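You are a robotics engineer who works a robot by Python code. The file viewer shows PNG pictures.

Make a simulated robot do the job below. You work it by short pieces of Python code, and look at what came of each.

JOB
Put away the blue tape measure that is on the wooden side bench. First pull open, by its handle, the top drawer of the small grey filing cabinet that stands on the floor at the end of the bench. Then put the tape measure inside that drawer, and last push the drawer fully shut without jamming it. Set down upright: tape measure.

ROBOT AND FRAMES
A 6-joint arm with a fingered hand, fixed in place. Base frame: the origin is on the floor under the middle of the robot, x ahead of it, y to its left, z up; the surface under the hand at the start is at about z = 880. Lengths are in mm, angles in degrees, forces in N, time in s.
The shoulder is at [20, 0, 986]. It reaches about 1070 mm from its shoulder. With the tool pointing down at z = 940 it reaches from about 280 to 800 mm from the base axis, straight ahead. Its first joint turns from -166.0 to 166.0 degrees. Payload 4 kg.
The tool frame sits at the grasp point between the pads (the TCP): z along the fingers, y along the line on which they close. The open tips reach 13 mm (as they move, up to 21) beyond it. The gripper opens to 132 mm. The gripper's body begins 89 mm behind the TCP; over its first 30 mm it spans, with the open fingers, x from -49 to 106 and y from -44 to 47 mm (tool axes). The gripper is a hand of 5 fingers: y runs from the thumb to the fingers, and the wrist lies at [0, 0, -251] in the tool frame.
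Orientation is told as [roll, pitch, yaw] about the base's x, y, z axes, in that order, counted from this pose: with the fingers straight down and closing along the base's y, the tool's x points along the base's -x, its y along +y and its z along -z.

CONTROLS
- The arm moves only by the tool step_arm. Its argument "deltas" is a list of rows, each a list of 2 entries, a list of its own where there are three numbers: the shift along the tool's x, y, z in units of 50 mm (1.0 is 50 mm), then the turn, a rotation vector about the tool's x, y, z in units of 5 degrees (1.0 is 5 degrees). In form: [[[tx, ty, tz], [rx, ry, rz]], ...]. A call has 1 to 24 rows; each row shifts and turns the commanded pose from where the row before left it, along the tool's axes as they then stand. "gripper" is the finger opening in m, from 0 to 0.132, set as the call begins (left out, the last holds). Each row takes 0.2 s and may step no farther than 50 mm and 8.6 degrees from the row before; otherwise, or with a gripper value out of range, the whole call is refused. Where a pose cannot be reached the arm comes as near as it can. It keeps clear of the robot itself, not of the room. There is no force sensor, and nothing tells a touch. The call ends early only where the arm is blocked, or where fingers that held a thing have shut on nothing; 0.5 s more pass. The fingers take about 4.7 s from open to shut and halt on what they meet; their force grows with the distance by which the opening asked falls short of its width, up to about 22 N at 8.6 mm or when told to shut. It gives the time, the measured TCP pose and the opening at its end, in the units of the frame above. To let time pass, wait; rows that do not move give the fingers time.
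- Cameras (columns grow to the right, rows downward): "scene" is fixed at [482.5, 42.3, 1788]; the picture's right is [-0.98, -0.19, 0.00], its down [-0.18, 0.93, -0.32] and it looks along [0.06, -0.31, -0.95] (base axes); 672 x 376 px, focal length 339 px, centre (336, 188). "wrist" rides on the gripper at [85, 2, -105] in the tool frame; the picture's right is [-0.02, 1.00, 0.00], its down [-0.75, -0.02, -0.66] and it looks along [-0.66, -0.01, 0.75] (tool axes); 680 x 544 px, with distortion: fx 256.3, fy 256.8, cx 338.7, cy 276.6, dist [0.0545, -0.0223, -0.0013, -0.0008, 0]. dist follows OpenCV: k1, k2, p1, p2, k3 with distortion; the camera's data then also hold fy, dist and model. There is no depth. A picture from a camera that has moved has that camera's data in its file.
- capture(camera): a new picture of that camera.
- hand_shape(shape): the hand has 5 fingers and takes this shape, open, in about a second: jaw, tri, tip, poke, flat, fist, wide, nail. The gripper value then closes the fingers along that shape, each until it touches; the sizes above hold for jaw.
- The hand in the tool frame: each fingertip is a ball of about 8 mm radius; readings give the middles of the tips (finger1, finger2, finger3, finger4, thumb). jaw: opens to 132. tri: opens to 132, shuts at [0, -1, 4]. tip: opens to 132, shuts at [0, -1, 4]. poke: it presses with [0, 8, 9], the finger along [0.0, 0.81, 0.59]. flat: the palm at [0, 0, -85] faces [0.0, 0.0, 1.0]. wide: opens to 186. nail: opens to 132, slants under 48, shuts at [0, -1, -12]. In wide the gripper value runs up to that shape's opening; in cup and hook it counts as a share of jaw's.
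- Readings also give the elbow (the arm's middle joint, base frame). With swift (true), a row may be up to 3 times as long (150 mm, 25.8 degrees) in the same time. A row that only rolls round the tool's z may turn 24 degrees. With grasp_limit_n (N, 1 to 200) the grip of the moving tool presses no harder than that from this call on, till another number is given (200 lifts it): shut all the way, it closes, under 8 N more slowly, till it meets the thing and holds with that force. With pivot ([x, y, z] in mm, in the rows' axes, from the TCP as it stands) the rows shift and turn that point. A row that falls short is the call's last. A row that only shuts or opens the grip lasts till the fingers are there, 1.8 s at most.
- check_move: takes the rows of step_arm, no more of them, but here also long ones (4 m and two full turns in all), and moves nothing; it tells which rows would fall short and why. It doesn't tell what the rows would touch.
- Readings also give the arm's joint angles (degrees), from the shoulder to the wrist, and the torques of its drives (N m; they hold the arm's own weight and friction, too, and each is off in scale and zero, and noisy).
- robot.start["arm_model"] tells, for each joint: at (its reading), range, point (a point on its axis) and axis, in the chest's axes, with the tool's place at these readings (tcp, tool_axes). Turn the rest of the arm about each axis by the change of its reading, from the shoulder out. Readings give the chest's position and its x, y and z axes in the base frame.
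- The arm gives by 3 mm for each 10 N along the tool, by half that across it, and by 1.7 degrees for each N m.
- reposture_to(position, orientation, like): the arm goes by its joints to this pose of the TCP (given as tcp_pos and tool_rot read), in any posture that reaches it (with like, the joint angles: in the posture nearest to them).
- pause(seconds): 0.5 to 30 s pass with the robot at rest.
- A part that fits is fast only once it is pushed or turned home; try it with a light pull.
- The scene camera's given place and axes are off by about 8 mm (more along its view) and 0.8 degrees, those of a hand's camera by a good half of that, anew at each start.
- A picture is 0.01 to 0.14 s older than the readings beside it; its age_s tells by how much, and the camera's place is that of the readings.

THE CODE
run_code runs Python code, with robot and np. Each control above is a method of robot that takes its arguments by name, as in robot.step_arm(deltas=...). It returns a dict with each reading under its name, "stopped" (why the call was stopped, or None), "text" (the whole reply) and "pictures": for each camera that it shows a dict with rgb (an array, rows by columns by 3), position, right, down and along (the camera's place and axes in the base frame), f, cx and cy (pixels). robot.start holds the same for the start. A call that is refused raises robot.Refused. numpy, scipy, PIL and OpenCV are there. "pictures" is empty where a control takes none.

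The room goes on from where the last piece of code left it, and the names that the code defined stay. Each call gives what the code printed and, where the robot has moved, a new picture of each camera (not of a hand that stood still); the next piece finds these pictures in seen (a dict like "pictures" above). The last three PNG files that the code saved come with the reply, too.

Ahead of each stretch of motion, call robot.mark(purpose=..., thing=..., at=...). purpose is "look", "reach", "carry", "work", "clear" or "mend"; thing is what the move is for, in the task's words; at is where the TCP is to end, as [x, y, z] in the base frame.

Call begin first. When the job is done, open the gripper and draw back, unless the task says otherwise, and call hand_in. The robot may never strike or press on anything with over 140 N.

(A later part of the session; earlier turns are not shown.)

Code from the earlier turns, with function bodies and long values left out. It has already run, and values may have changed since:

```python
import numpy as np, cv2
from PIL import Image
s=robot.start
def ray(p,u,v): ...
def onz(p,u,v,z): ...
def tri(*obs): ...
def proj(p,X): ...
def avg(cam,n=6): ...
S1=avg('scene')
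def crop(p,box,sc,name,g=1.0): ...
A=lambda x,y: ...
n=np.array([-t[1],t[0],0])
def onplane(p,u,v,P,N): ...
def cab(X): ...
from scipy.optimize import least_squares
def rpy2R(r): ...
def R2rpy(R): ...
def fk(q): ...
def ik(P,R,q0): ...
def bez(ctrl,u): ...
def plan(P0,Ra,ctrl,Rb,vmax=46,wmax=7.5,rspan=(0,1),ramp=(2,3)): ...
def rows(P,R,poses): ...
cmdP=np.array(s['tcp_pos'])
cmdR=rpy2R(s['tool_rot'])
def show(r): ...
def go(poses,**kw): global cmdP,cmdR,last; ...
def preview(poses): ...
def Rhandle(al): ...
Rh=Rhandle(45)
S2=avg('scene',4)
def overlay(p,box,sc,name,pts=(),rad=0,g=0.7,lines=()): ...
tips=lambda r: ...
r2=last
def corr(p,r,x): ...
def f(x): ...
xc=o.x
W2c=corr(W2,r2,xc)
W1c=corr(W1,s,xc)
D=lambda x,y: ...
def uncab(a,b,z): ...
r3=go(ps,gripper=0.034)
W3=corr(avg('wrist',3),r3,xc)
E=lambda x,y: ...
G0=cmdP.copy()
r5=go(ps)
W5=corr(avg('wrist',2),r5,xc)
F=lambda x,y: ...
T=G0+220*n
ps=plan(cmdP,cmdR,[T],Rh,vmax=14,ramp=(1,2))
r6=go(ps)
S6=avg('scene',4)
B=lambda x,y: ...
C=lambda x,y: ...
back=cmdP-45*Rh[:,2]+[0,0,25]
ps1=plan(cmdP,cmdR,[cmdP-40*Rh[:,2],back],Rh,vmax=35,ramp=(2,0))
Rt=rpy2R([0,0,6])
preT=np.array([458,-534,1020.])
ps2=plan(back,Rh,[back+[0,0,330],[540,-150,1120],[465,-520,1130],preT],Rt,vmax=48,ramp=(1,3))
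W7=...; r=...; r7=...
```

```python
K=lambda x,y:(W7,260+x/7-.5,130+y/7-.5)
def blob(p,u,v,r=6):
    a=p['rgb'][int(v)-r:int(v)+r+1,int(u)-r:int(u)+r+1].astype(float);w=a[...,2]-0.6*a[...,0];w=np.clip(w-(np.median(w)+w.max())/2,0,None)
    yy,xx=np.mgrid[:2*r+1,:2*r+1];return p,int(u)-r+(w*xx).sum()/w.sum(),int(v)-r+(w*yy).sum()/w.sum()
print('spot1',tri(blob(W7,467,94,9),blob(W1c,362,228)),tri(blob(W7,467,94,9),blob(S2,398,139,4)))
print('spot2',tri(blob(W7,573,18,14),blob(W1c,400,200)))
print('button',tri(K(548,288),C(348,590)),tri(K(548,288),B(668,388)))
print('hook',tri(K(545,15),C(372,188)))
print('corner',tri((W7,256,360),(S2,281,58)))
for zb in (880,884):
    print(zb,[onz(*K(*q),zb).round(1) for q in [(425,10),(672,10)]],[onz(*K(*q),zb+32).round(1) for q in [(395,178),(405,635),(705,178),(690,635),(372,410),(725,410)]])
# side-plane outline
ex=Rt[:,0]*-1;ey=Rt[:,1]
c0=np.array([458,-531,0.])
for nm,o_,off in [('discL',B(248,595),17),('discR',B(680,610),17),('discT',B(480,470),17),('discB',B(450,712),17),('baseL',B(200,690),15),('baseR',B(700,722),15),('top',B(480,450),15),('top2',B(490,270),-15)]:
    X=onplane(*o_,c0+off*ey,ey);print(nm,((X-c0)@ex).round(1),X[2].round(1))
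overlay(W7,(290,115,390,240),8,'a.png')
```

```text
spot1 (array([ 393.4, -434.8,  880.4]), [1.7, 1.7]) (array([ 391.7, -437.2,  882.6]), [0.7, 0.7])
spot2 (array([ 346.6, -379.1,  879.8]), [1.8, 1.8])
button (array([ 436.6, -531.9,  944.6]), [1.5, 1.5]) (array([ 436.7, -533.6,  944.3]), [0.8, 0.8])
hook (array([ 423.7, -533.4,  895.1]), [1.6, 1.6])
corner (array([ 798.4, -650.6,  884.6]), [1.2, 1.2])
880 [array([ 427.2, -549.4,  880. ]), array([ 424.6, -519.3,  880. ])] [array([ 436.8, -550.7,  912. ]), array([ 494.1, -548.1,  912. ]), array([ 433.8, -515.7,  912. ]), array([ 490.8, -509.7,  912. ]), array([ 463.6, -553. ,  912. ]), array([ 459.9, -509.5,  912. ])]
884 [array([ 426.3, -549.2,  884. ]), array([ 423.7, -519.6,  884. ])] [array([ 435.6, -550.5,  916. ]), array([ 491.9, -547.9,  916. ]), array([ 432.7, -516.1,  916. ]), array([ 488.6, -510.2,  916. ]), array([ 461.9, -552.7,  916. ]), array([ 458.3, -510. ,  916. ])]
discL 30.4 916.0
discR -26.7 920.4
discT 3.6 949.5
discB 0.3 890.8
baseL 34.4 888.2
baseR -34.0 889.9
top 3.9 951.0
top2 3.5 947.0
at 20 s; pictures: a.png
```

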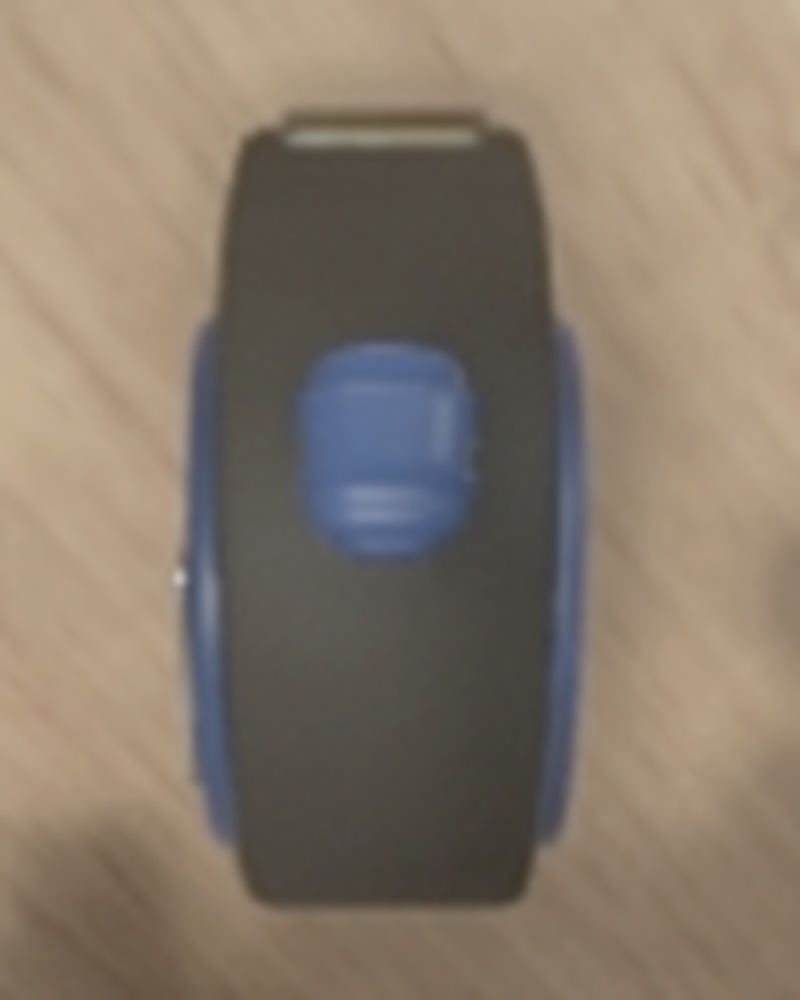

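```python
GT=np.array([461,-531,925.])
robot.mark(purpose='reach',thing='blue tape measure',at=GT.tolist())
r8=go(plan(cmdP,cmdR,[GT+[0,0,50],GT],Rt,vmax=30,ramp=(1,3)),gripper=0.060)
W8=corr(avg('wrist',3),r8,xc)
overlay(W8,(210,140,470,360),5,'a.png',[np.array([460.5,-531.2,916])],34)
```

```text
stopped None
clock 21.9
tcp_pos [461.1, -530.7, 925.0]
tool_rot [0.0, -0.2, 5.8]
grip_width 58.8
fingertips [[34.6, 38.2, 4.9], [11.7, 38.5, 5.7], [-12.0, 38.1, 5.6], [-34.9, 37.7, 4.9], [-0.2, -39.8, 2.5]]
joint angles [50.4, 44.1, 0.0, 69.8, -0.3, 66.0, -146.1]
joint torques [-0.07, -31.67, -1.63, -10.67, -0.49, -0.28, -0.2]
cmd [ 461. -531.  925.] [0. 0. 6.]
at 22 s; pictures: scene, wrist, a.png
```

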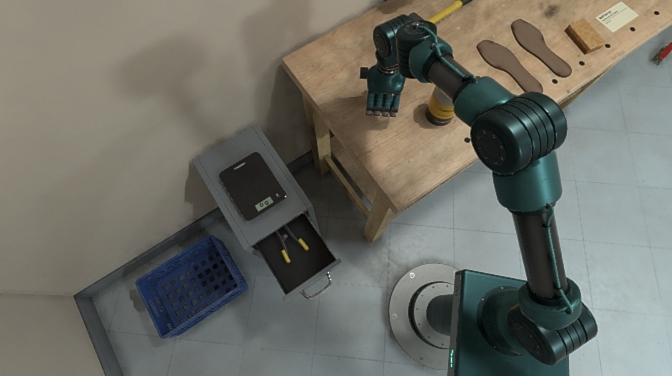

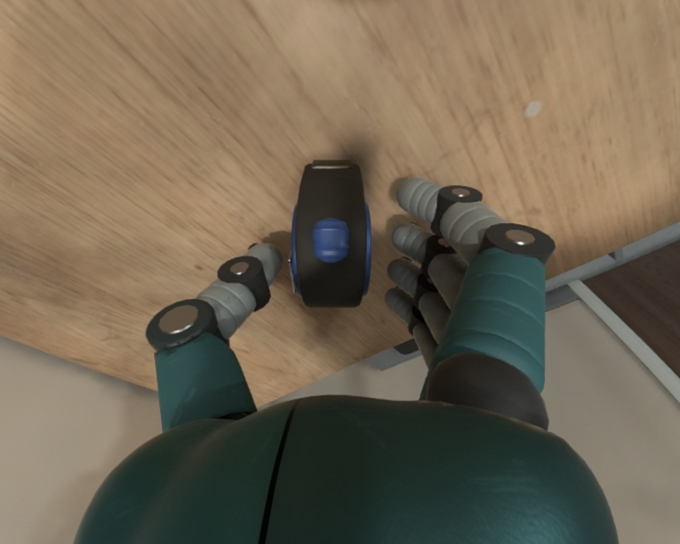

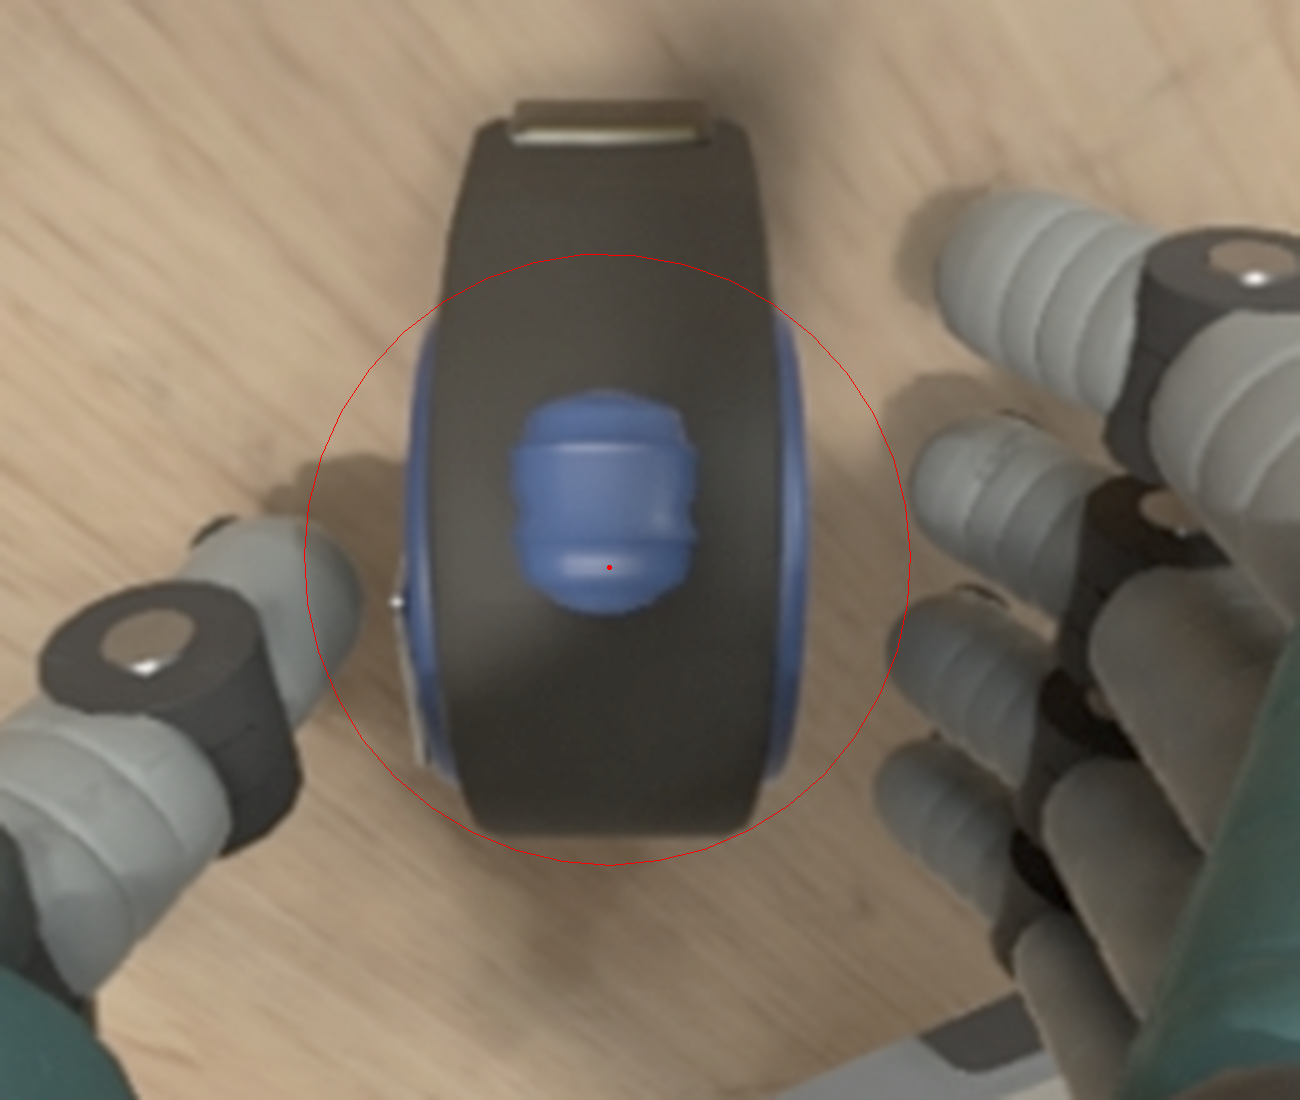

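```python
L=lambda x,y:(W8,210+x/5-.5,140+y/5-.5)
K=lambda x,y:(W7,290+x/8-.5,115+y/8-.5)
print('hook',tri(L(610,137),K(383,136)),'hookbot',tri(L(610,101),K(385,111)),'base',tri(L(610,119),K(385,128)),'btn',tri(L(605,445),K(385,386)),'spot',tri(blob(W8,533,108,14),blob(W7,467,94,9)))
GT=np.array([459,-532.5,925.])
robot.mark(purpose='reach',thing='blue tape measure',at=GT.tolist())
r9=go([(GT,Rt)]*5,gripper=0.027)
W9=corr(avg('wrist',3),r9,xc)
overlay(W9,(210,140,470,360),5,'a.png')
```

```text
hook (array([ 426.3, -534.4,  880. ]), [0.3, 0.3]) hookbot (array([ 427.1, -534.4,  865.5]), [0.1, 0.1]) base (array([ 427.9, -534.3,  869.4]), [0.1, 0.1]) btn (array([ 434.2, -533.3,  933.7]), [0.3, 0.3]) spot (array([ 392.1, -435.8,  879.1]), [0.5, 0.5])
stopped None
clock 23.3
tcp_pos [457.9, -533.1, 925.2]
tool_rot [0.0, -0.2, 5.8]
grip_width 30.3
fingertips [[35.3, 23.2, 5.4], [11.6, 22.4, 4.9], [-11.6, 22.6, 5.7], [-33.9, 22.2, 5.7], [0.4, -24.1, 1.9]]
joint angles [50.7, 44.3, 0.0, 69.6, -0.4, 66.0, -146.2]
joint torques [0.45, -32.4, -2.23, -11.24, -0.5, -0.28, -0.25]
cmd [ 459.  -532.5  925. ] [0. 0. 6.]
at 23 s; pictures: scene, wrist, a.png
```

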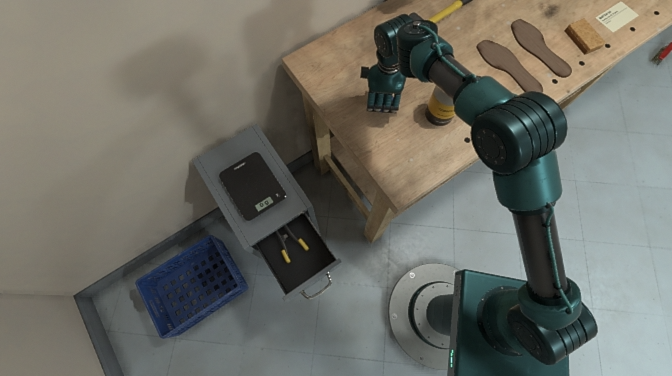

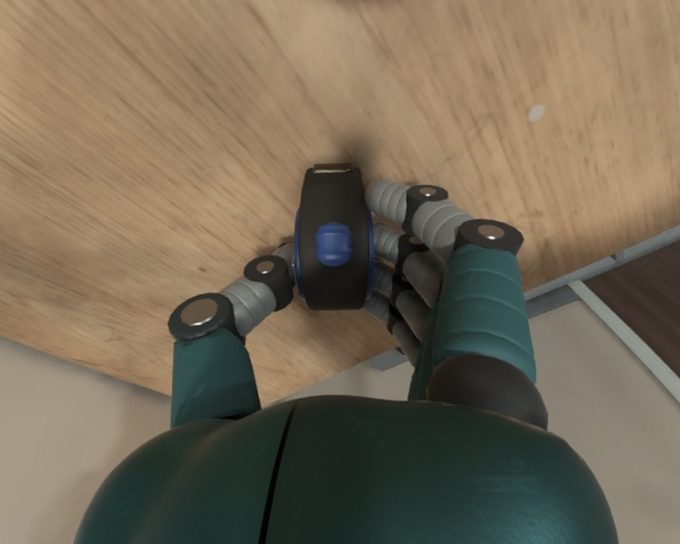

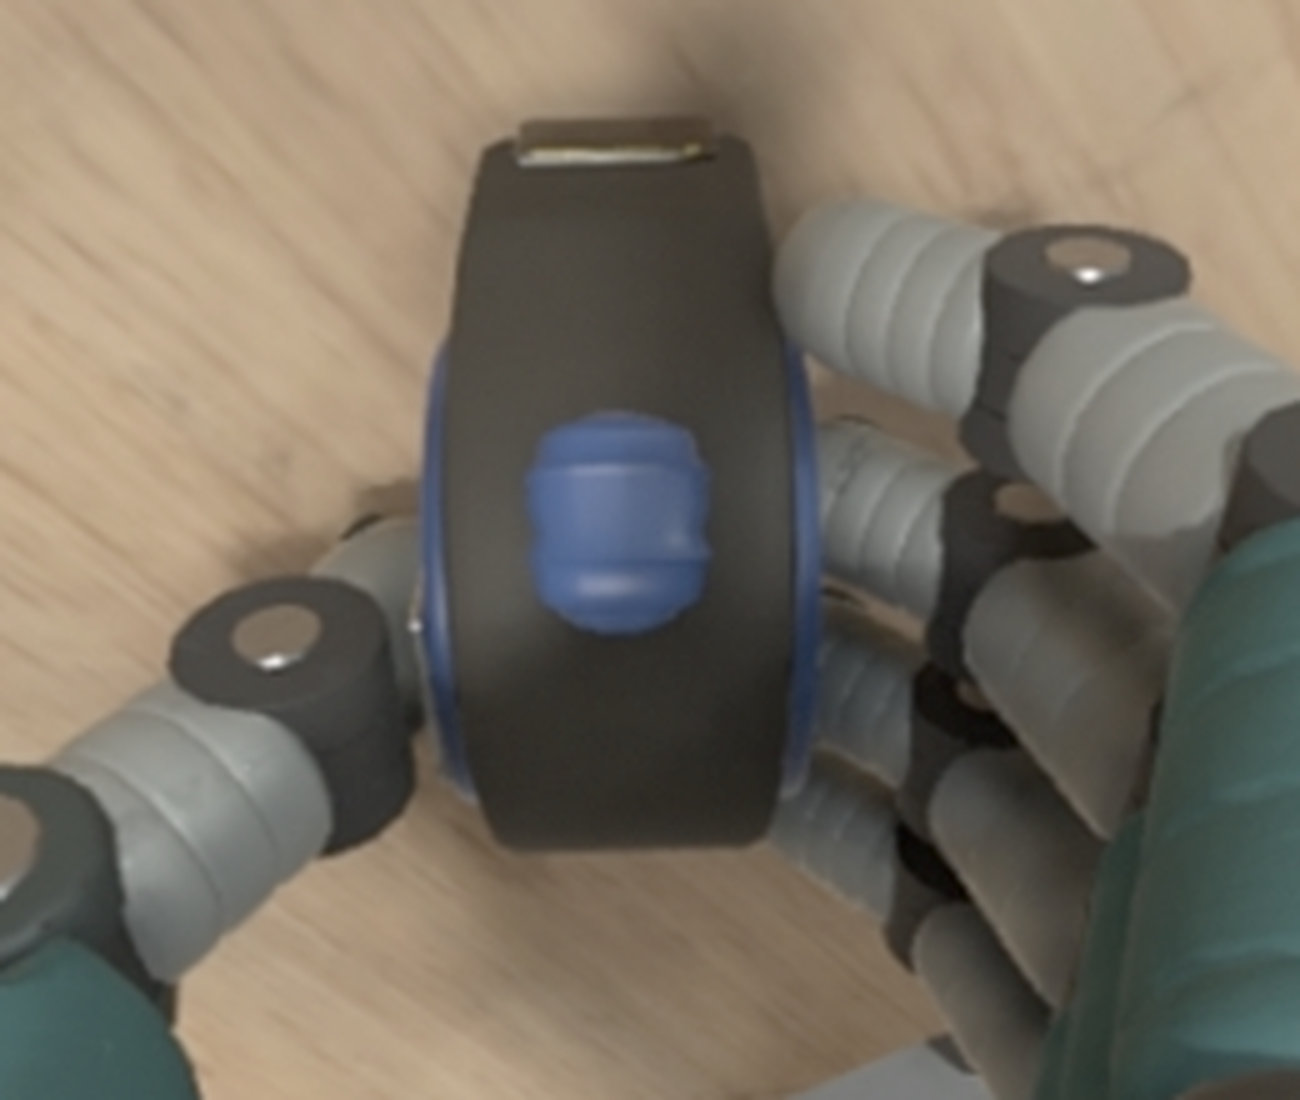

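```python
Rd=rpy2R([0,0,-45])
hov=uncab(2,146,680)
ps=plan(cmdP,cmdR,[cmdP+[0,0,130],[500,-400,1060],hov+[0,0,400],hov+[0,0,200],hov],Rd,vmax=44,rspan=(0.08,0.92),ramp=(4,3))
preview(ps)
print(ik(uncab(2,146,555),Rd,[5,50,0,100,0,30,-50]))
```

```text
[ 459. -532.  934.] [-450.9  -70.3  933.6] [  51.   44.    0.   69.   -0.   67. -147.] 0.0
[ 460. -530.  951.] [-448.8  -69.3  950.6] [  50.   43.    0.   68.   -0.   69. -146.] 0.0
[ 463. -521.  975.] [-440.6  -65.1  974.5] [  50.   41.    0.   67.   -0.   72. -146.] 0.0
[ 470. -500. 1000.] [-420.2  -54.8  999.9] [  48.   39.    0.   68.   -0.   73. -143.] 0.0
[ 482. -464. 1020.] [-386.2  -38.  1019.7] [  45.   36.    0.   70.   -0.   74. -137.] 0.0
[ 495. -424. 1030.] [-348.9  -19.8 1030.4] [  42.   33.    0.   73.   -0.   73. -130.] 0.0
[ 509. -384. 1035.] [-310.5   -1.3 1035.3] [  38.   31.    0.   77.   -0.   73. -123.] 0.0
[ 524. -344. 1035.] [-271.8   17.3 1035.5] [  34.   29.    0.   80.   -0.   71. -115.] 0.0
[ 538. -303. 1032.] [-233.2   35.7 1031.7] [  30.   28.    0.   82.   -0.   70. -106.] 0.0
[ 552. -264. 1024.] [-195.1   53.8 1023.8] [ 26.  27.   0.  84.  -0.  68. -98.] 0.0
[ 566. -225. 1011.] [-158.    71.3 1011.5] [ 22.  28.   0.  86.  -0.  66. -90.] 0.0
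[ 579. -188.  994.] [-122.4   88.   994.3] [ 19.  28.   0.  88.  -0.  64. -81.] 0.0
[ 592. -154.  972.] [-89.5 103.5 971.6] [ 15.  29.   0.  90.  -0.  61. -74.] 0.0
[ 602. -124.  943.] [-60.5 117.  943. ] [ 12.  31.   0.  91.  -0.  57. -66.] 0.0
[611. -99. 909.] [-36.9 128.  908.9] [ 10.  34.   0.  93.  -0.  53. -60.] 0.0
[618. -81. 871.] [-19.6 136.  870.5] [  8.  37.   0.  94.  -0.  49. -56.] 0.0
[622. -70. 829.] [ -8.2 141.3 829.5] [  7.  40.   0.  95.  -0.  45. -53.] 0.0
[625. -63. 787.] [ -1.8 144.3 787.2] [  6.  44.   0.  96.  -0.  40. -51.] 0.0
[626. -60. 744.] [  1.2 145.6 744.4] [  6.  48.   0.  96.  -0.  36. -51.] 0.0
[626. -59. 712.] [  1.9 146.  712.2] [  6.  51.   0.  96.  -0.  33. -51.] 0.0
[626. -59. 691.] [  2.  146.  690.7] [  6.  53.   0.  96.  -0.  31. -51.] 0.0
[626. -59. 680.] [  2. 146. 680.] [  6.  54.   0.  96.  -0.  30. -51.] 0.0
22 every row is in reach
fingertips at the last pose, as now bent (base frame): [[618.0, -19.0, 676.0], [634.0, -36.0, 676.0], [650.0, -53.0, 676.0], [667.0, -69.0, 676.0], [609.0, -77.0, 679.0]]
(array([ 5.60763101e+00,  6.75261517e+01,  0.00000000e+00,  9.04313237e+01,
       -3.30930467e-03,  2.20400115e+01, -5.06069615e+01]), np.float64(3.1609741779422933e-10))
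at 23 s; pictures: scene, wrist
```

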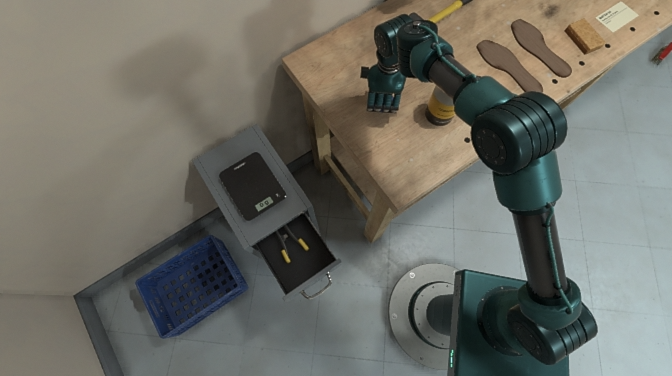

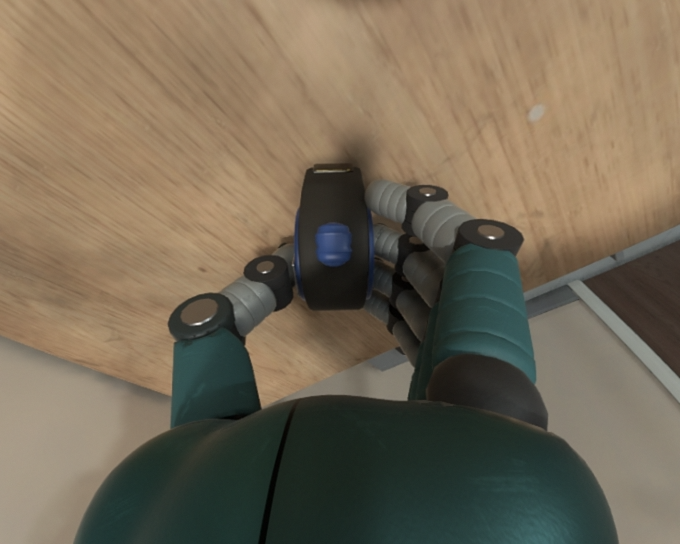

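```python
robot.mark(purpose='carry',thing='blue tape measure',at=uncab(2,146,556).round().tolist())
r10=go([(cmdP,cmdR)]+ps[:3],gripper=0.022)
W10=corr(avg('wrist',3),r10,xc)
overlay(W10,(210,140,470,360),5,'a.png')
```

```text
stopped None
clock 24.7
tcp_pos [462.6, -522.6, 976.9]
tool_rot [-0.1, -0.2, 5.8]
grip_width 28.7
fingertips [[35.2, 21.9, 5.4], [12.1, 21.5, 5.6], [-11.5, 21.2, 4.6], [-34.5, 21.1, 4.5], [0.4, -24.1, 1.9]]
joint angles [49.8, 41.5, 0.0, 66.4, -0.4, 71.9, -145.4]
joint torques [0.69, -31.36, -2.35, -12.38, -0.54, -0.18, -0.21]
cmd [ 462.6 -521.3  974.5] [0. 0. 6.]
at 25 s; pictures: scene, wrist, a.png
```

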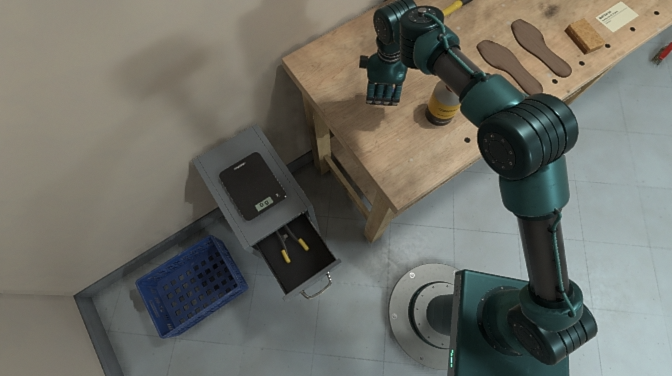

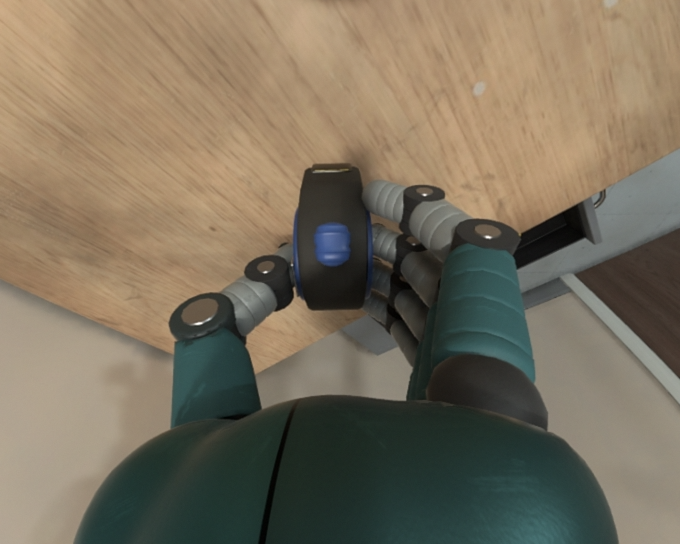

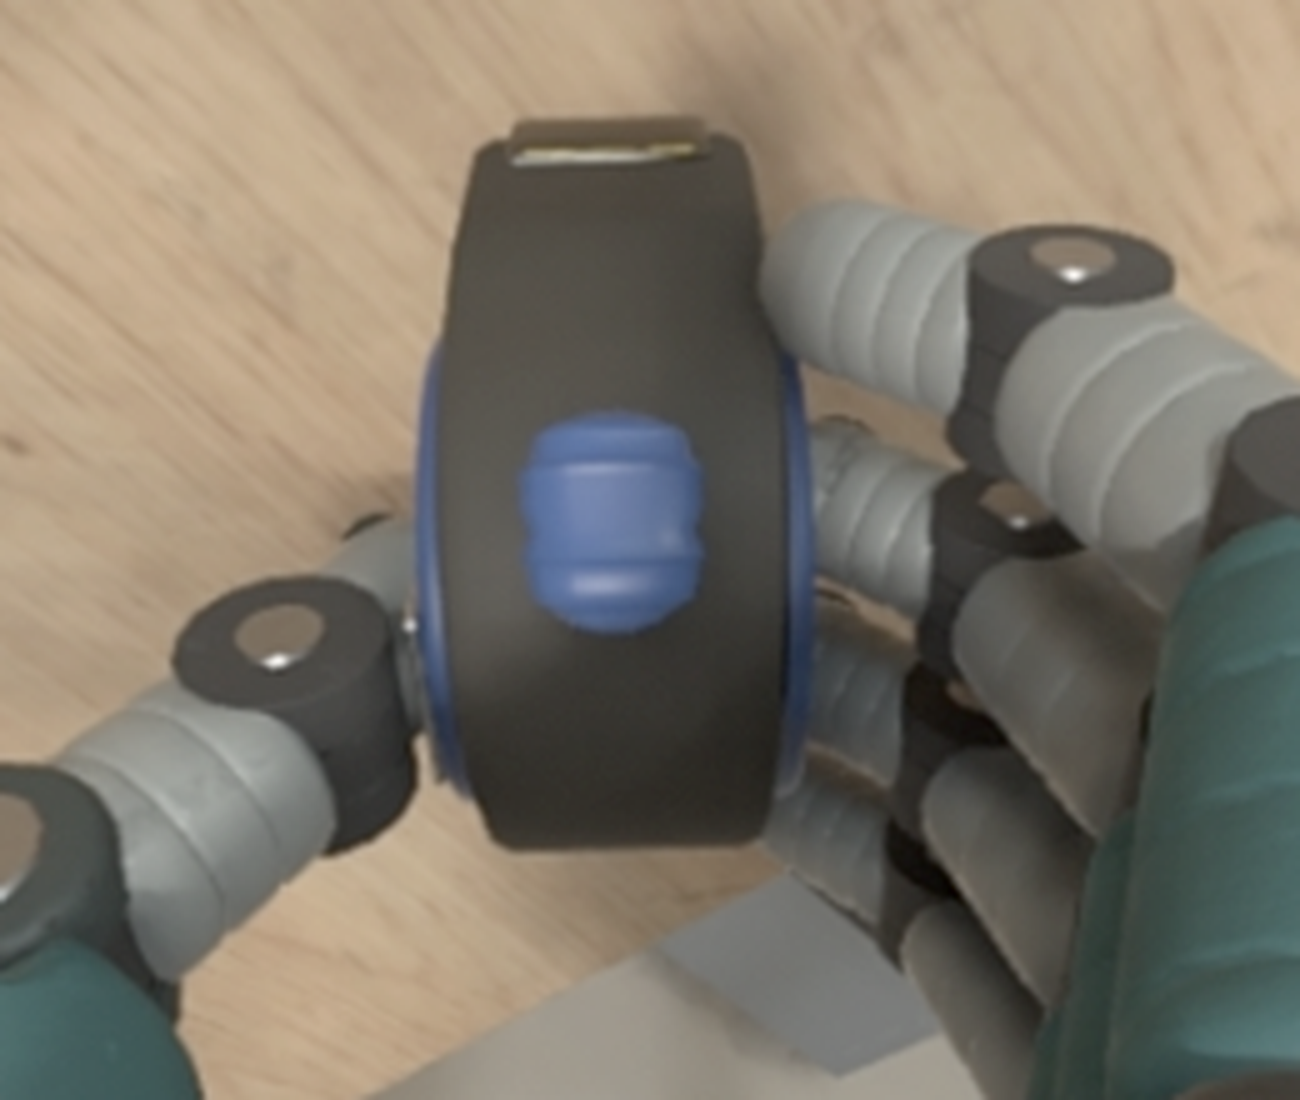

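```python
r11=go(ps[3:])
W11=corr(avg('wrist',5),r11,xc);S11=avg('scene',3)
overlay(W11,(0,0,680,544),2,'a.png',g=0.55)
print(cab(np.array(r11['tcp_pos'])))
```

```text
stopped None
clock 29.0
tcp_pos [626.1, -61.7, 679.6]
tool_rot [-0.2, -0.2, -45.1]
grip_width 28.5
fingertips [[35.2, 21.9, 5.4], [12.1, 21.5, 5.6], [-11.5, 21.2, 4.6], [-34.9, 20.3, 4.2], [-0.2, -23.7, 2.7]]
joint angles [5.7, 54.2, 0.0, 95.3, 0.3, 30.6, -50.7]
joint torques [0.49, -33.05, -2.01, -7.55, -0.5, -0.35, -0.15]
cmd [626.2 -59.  680. ] [  0.   0. -45.]
[  0.  144.1 679.6]
at 29 s; pictures: scene, wrist, a.png
```

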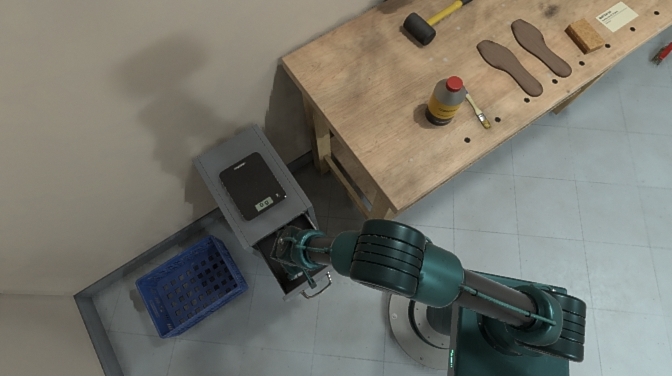

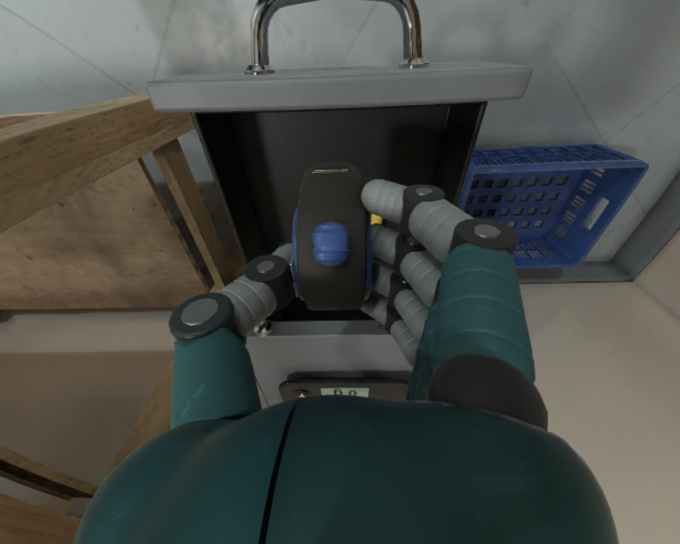

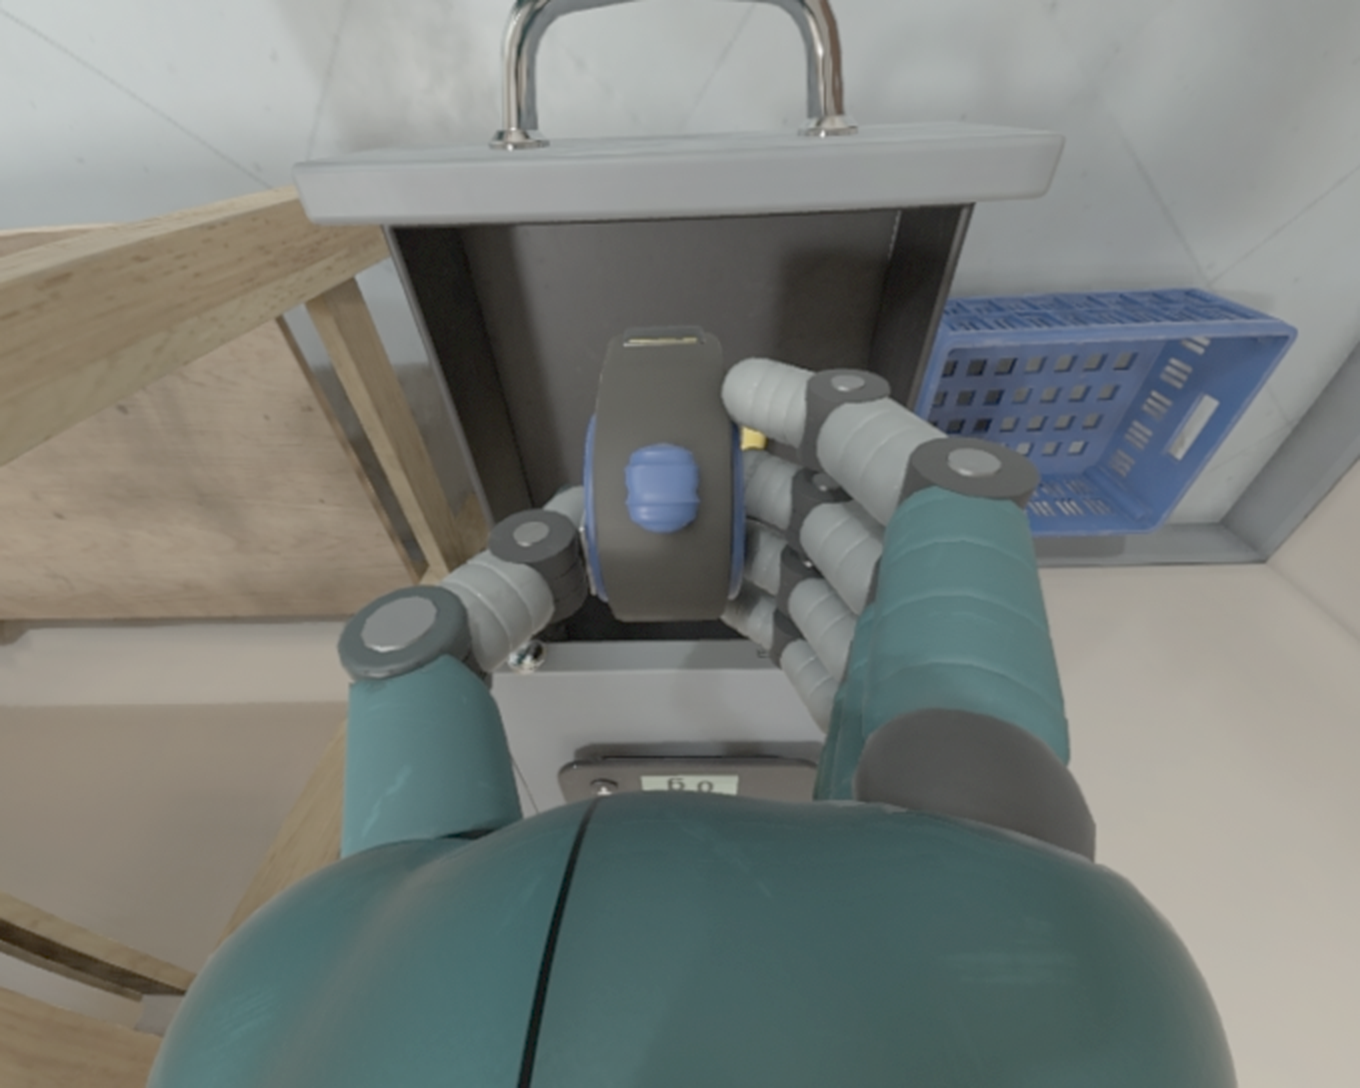

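```python
M=lambda x,y:(W11,x/2-.5,y/2-.5)
print('front',[cab(onz(*M(*q),596)) for q in [(295,170),(1063,140),(312,225),(1045,197)]],'feet',[cab(onz(*M(*q),551)) for q in [(519,145),(828,131)]])
N5=lambda x,y:(W5,x/4-.5,y/4-.5)
def plane(a,b):
    o,d1=ray(*a);_,d2=ray(*b);nn=np.cross(d1,d2);return o,nn/np.linalg.norm(nn)
pl=plane(N5(600,850),N5(890,1140))
print('wall top',[cab(onplane(*M(*q),*pl)) for q in [(972,208),(945,300),(918,395)]])
for z in (505,510,515,520):
    print(z,[cab(onz(*M(*q),z)) for q in [(458,230),(490,355),(528,495),(898,214),(868,362)]])
def stretch(p,box,sc,name,hi=90):
    a=np.clip(p['rgb'].astype(float)/hi,0,1)*255
    im=Image.fromarray(a.astype(np.uint8)).crop(box);im.resize((im.width*sc,im.height*sc),Image.BICUBIC).save(name)
stretch(W11,(170,95,300,275),7,'a.png');stretch(W11,(400,85,520,215),8,'b.png')
stretch(W5,(30,0,250,300),4,'c.png',50)
```

```text
front [array([-109.3,  210.6,  596. ]), array([116.2, 213.2, 596. ]), array([-111.2,  196.7,  596. ]), array([117.1, 199.6, 596. ])] feet [array([-52.3, 212.9, 551. ]), array([ 57.9, 214.6, 551. ])]
wall top [array([107.5, 193.6, 571.1]), array([108.1, 164.1, 571. ]), array([109.3, 125.5, 570.7])]
505 [array([-99.3, 179.8, 505. ]), array([-100.3,  122.4,  505. ]), array([-100.1,   29.9,  505. ]), array([105.3, 182. , 505. ]), array([107.4, 114.6, 505. ])]
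510 [array([-97.5, 180.6, 510. ]), array([-98.4, 124.2, 510. ]), array([-98.2,  33.4, 510. ]), array([103.5, 182.8, 510. ]), array([105.6, 116.6, 510. ])]
515 [array([-95.6, 181.5, 515. ]), array([-96.6, 126.1, 515. ]), array([-96.4,  36.8, 515. ]), array([101.8, 183.6, 515. ]), array([103.8, 118.6, 515. ])]
520 [array([-93.8, 182.3, 520. ]), array([-94.7, 127.9, 520. ]), array([-94.5,  40.3, 520. ]), array([100.1, 184.4, 520. ]), array([102. , 120.6, 520. ])]
at 29 s; pictures: a.png, b.png, c.png
```

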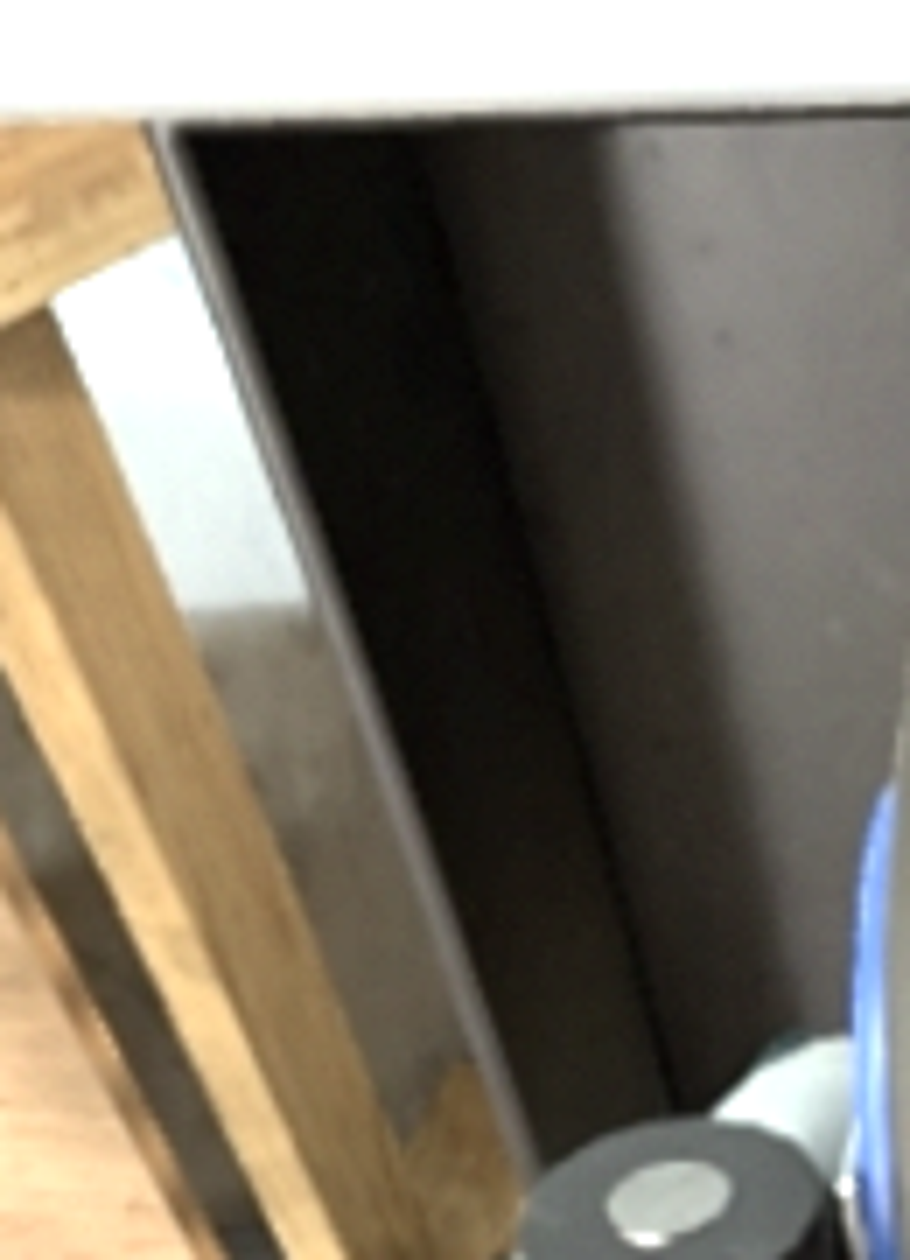

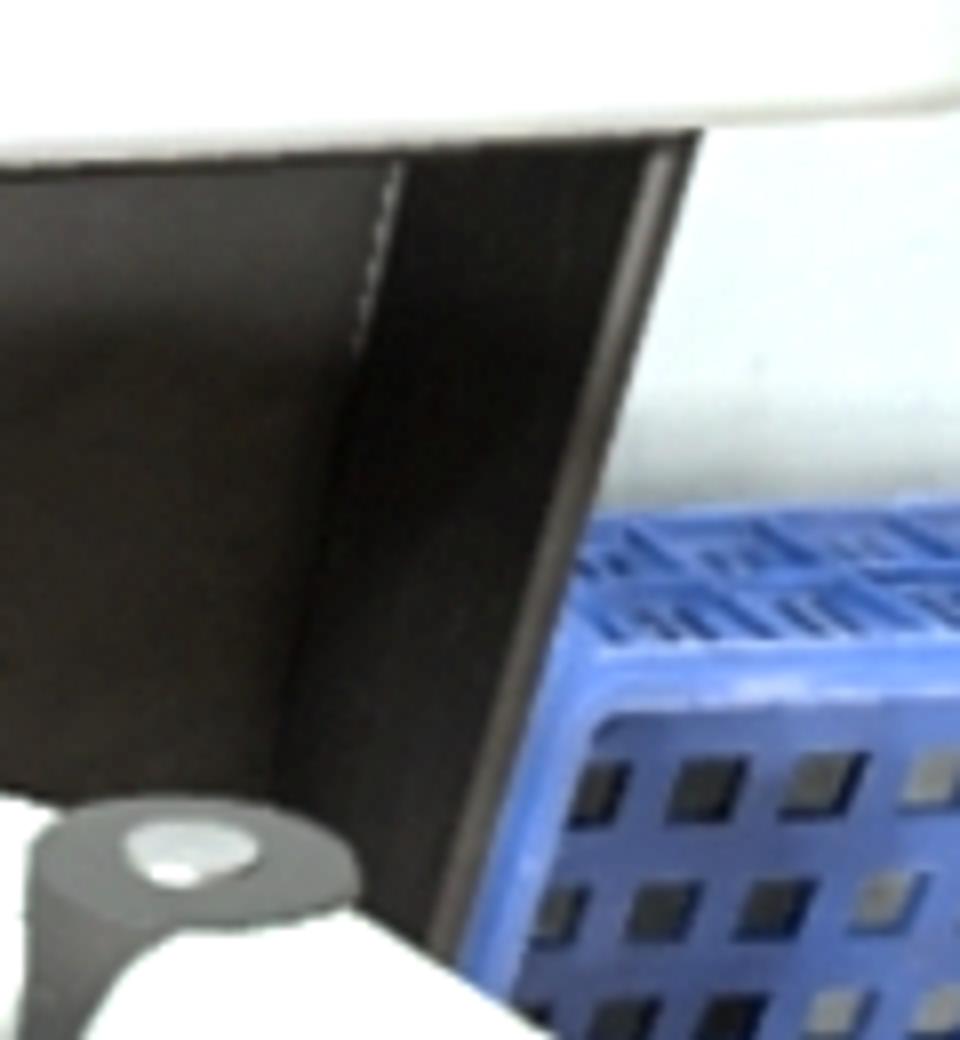

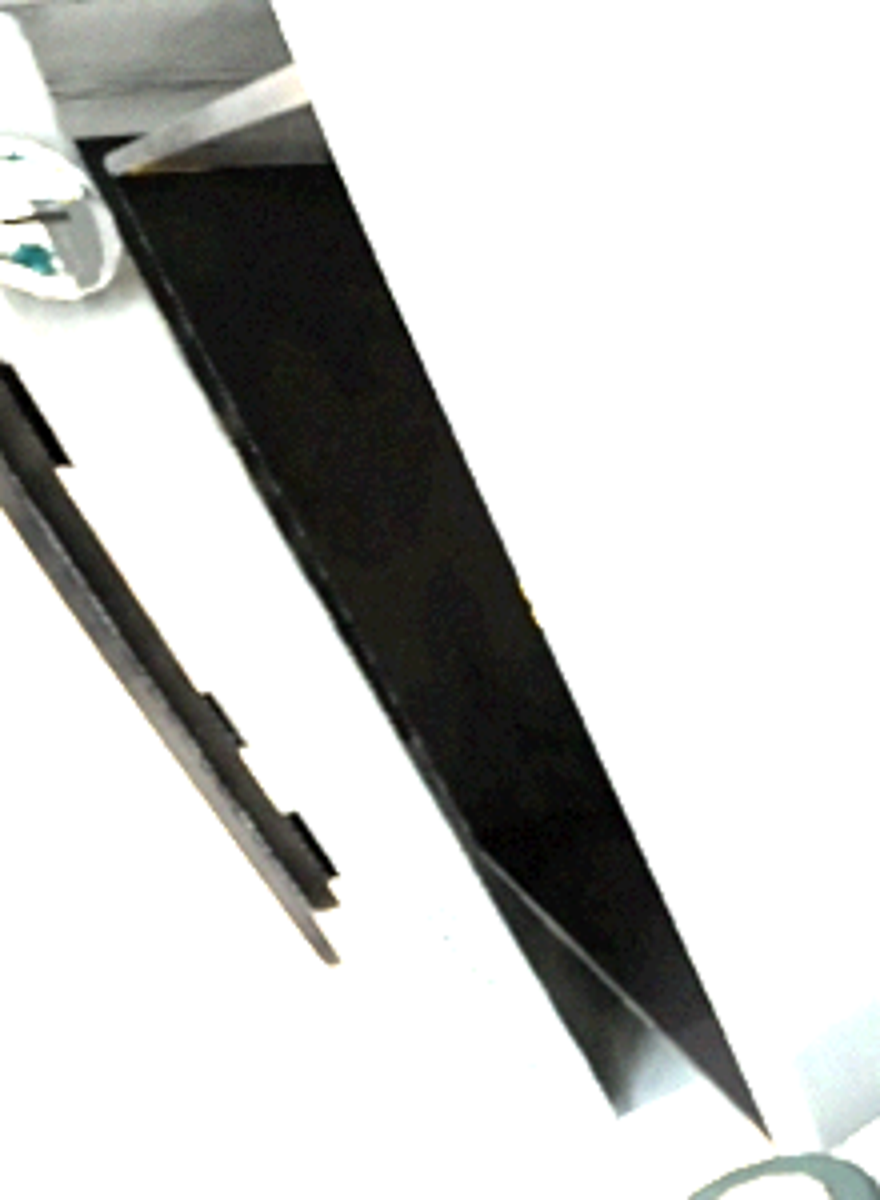

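```python
# views: already corrected by xc; fit an extra offset
V={'W1':(W1c,s),'W2':(W2c,r2),'W3':(W3,r3),'W5':(W5,r5),'W7':(W7,r7),'W8':(W8,r8),'W10':(W10,r10),'W11':(W11,r11)}
h=lambda x,y,k=2:(x/k-.5,y/k-.5)
obs={
'slota':[('W2',*h(373,91)),('W3',*h(132,86)),('W5',*h(121,221,4))],
'slotb':[('W2',*h(409,91)),('W3',*h(215,82)),('W5',*h(188,215,4))],
'lock':[('W2',*h(387,88)),('W5',*h(152,218,4)),('W11',*h(527,655)),('S',*A(730,225)[1:])],
'nfoot':[('W2',*h(568,214)),('W3',*h(545,273)),('S',*A(668,328)[1:]),('W11',*h(519,145),220),('S',*F(757,795)[1:],220)],
'ffoot':[('W2',*h(607,467)),('W3',*h(604,591)),('S',*A(348,533)[1:]),('W11',*h(828,131),220),('S',*F(572,918)[1:],220),('W1',415+372/14-.5,235+548/14-.5)],
'topc':[('W2',*h(530,636)),('W5',*h(698,1203,4)),('S',*A(50,645)[1:])],
'btn':[('W2',*h(248,216)),('W11',*h(603,786)),('S',180+586/6-.5,110+511/6-.5),('W1',260+725/5-.5,200+447/5-.5)],
'dispc1':[('W11',*h(642,775)),('S',*A(402,82)[1:]),('W2',*h(297,294))],
'dispc2':[('W11',*h(739,775)),('S',*A(222,203)[1:]),('W2',*h(358,425))],
'spot':[('W8',*blob(W8,533,108,14)[1:]),('W7',*blob(W7,467,94,9)[1:]),('W1',*blob(W1c,362,228)[1:]),('S',*blob(S2,398,139,4)[1:]),('W10',*blob(W10,479,89,12)[1:])],
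'spot2':[('W7',*blob(W7,573,18,14)[1:]),('W1',*blob(W1c,400,200)[1:])],
'hole':[('S',340+890/7-.5,50+630/7-.5),('W1',334,68.5)],
'bc':[('W7',256,360),('S',281,58),('W1',260+72/5-.5,200+822/5-.5)],
'spot3':[('S',340+738/7-.5,50+68/7-.5),('W1',131.5,158)],
'cabback':[('S',180+72/6-.5,110+305/6-.5),('W1',260+570/5-.5,200+732/5-.5),('W10',210+838/5-.5,140+1078/5-.5)],
'hook':[('W8',*L(610,137)[1:]),('W7',*K(383,136)[1:]),('W1',*C(372,188)[1:])],
}
names=list(obs)
def views(x):
    d={k:corr(p,r,x[:6]) for k,(p,r) in V.items()};d['S']=corr(S1,{'tool_rot':[0,0,0]},x[6:12]);return d
v0=views(np.zeros(12))
X0=[tri(*[(v0[o[0]],o[1],o[2]) for o in obs[k] if len(o)==3])[0] for k in names]
def fb(x):
    v=views(x);res=[]
    for i,k in enumerate(names):
        for o in obs[k]:
            X=x[12+3*i:15+3*i]+(o[3]*n if len(o)>3 else 0)
            res+=list((proj(v[o[0]],X)[0]-o[1:3])/(0.5 if o[0]=='S' else 1.2))
    return np.r_[res,f(xc+x[:6]),x[6:9]/7,x[9:12]/.6]
o=least_squares(fb,np.r_[np.zeros(12),np.ravel(X0)],loss='soft_l1');xb=o.x;print((xc+xb[:6]).round(2),xb[6:12].round(2),np.abs(o.fun).max(),o.fun.std())
for i,k in enumerate(names):print(k,xb[12+3*i:15+3*i].round(1),cab(xb[12+3*i:15+3*i]))
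v=views(xb)
M=lambda x,y:(v['W11'],x/2-.5,y/2-.5)
print('front',[cab(onz(*M(*q),596)) for q in [(295,170),(1063,140),(312,225),(1045,197)]])
Ma=lambda x,y:(v['W11'],170+x/7-.5,95+y/7-.5);Mb=lambda x,y:(v['W11'],400+x/8-.5,85+y/8-.5)
N5=lambda x,y:(v['W5'],30+x/4-.5,y/4-.5)
print('near wall inner top',cab(onplane(*Ma(330,560),*plane(N5(125,168),N5(310,102)))),'far wall top',cab(onplane(*Mb(565,520),*plane(N5(480,850),N5(770,1138)))))
for z in (505,510,515): print(z,[cab(onz(*q,z)) for q in (Ma(420,150),Ma(560,660),Mb(400,170),Mb(280,720))])
for z in (570,575): print(z,[cab(onz(*q,z)) for q in (Ma(178,135),Ma(368,660),Mb(648,150),Mb(490,720))])
print('pliers',[cab(onz(v['S'],*F(*q)[1:],515)) for q in [(484,724),(612,640)]], 'front',[cab(onz(v['S'],*F(*q)[1:],596)) for q in [(460,942),(808,705)]])
```

```text
[-1.39  5.74 -4.35  0.25  0.45  0.66] [-0.01 -0.88  3.98  0.01 -0.42  0.6 ] 2.8580073714417153 0.6864003152003991
slota [ 667.5 -227.8  611.1] [-88.2  -2.5 611.1]
slotb [ 667.2 -227.4  601.1] [-88.2  -2.1 601.1]
lock [ 669.6 -230.2  606.1] [-88.3  -5.7 606.1]
nfoot [ 694. -205.  549.] [-53.3  -5.2 549. ]
ffoot [ 772.8 -126.   549.4] [ 58.2  -5.1 549.4]
topc [834.6 -70.3 616.1] [141.3  -9.4 616.1]
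btn [ 761.8 -273.3  636.4] [ -53.7 -101.5  636.4]
dispc1 [ 771.8 -246.5  634.8] [-27.7 -89.5 634.8]
dispc2 [ 813.6 -203.7  636.3] [ 32.1 -88.9 636.3]
spot [ 392.3 -436.3  879.7] [-430.2   44.7  879.7]
spot2 [ 346.2 -380.   878.4] [-422.9  117.1  878.4]
hole [ 192.3 -472.7  879. ] [-597.3  160.5  879. ]
bc [ 799.6 -659.4  878.2] [-300.1 -401.1  878.2]
spot3 [ 278.6 -749.1  877.8] [-731.9  -96.   877.8]
cabback [1114.4 -352.   615.1] [ 139.8 -406.5  615.1]
hook [ 422.6 -534.6  890.9] [-478.3  -46.2  890.9]
front [array([-109.7,  212.6,  596. ]), array([116.2, 212.5, 596. ]), array([-111.7,  198.8,  596. ]), array([116.9, 198.9, 596. ])]
near wall inner top [-96.2 153.2 576.7] far wall top [105.6 164.  571.1]
505 [array([-99.6, 181.6, 505. ]), array([-99.6, 112.5, 505. ]), array([105.2, 183.1, 505. ]), array([105.1, 122. , 505. ])]
510 [array([-97.7, 182.4, 510. ]), array([-97.8, 114.5, 510. ]), array([103.5, 183.9, 510. ]), array([103.4, 123.8, 510. ])]
515 [array([-95.8, 183.2, 515. ]), array([-95.9, 116.5, 515. ]), array([101.8, 184.6, 515. ]), array([101.7, 125.7, 515. ])]
570 [array([-99.8, 193.5, 570. ]), array([-99. , 138.8, 570. ]), array([104.1, 193.4, 570. ]), array([104.4, 144.8, 570. ])]
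575 [array([-97.3, 194.3, 575. ]), array([-96.6, 140.8, 575. ]), array([101.9, 194.2, 575. ]), array([102.2, 146.7, 575. ])]
pliers [array([ 45.8, 103.3, 515. ]), array([-33.4, 104.8, 515. ])] front [array([104.8, 197.4, 596. ]), array([-95.3, 199.9, 596. ])]
at 29 s; pictures: none, as the robot has not moved
```

```python
xc2=xc+xb[:6]
T=uncab(6,144.5,567)
robot.mark(purpose='carry',thing='blue tape measure',at=uncab(6,144.5,555).round().tolist())
r12=go(plan(cmdP,cmdR,[T],Rd,vmax=26,ramp=(1,3)))
W12=corr(avg('wrist',5),r12,xc2)
print(cab(np.array(r12['tcp_pos'])))
overlay(W12,(0,0,680,544),2,'a.png',g=0.5)
```

```text
stopped None
clock 30.8
tcp_pos [630.6, -59.9, 566.3]
tool_rot [-0.2, -0.2, -45.1]
grip_width 28.5
fingertips [[35.2, 21.9, 5.4], [12.1, 21.5, 5.6], [-11.5, 21.2, 4.6], [-34.9, 20.3, 4.2], [-0.2, -23.7, 2.7]]
joint angles [5.4, 66.5, 0.0, 90.0, 0.3, 23.5, -50.5]
joint torques [1.42, -34.57, -1.45, -6.56, -0.43, -0.32, -0.18]
cmd [630.  -57.2 567. ] [  0.   0. -45.]
[  4.5 142.2 566.3]
at 31 s; pictures: scene, wrist, a.png
```

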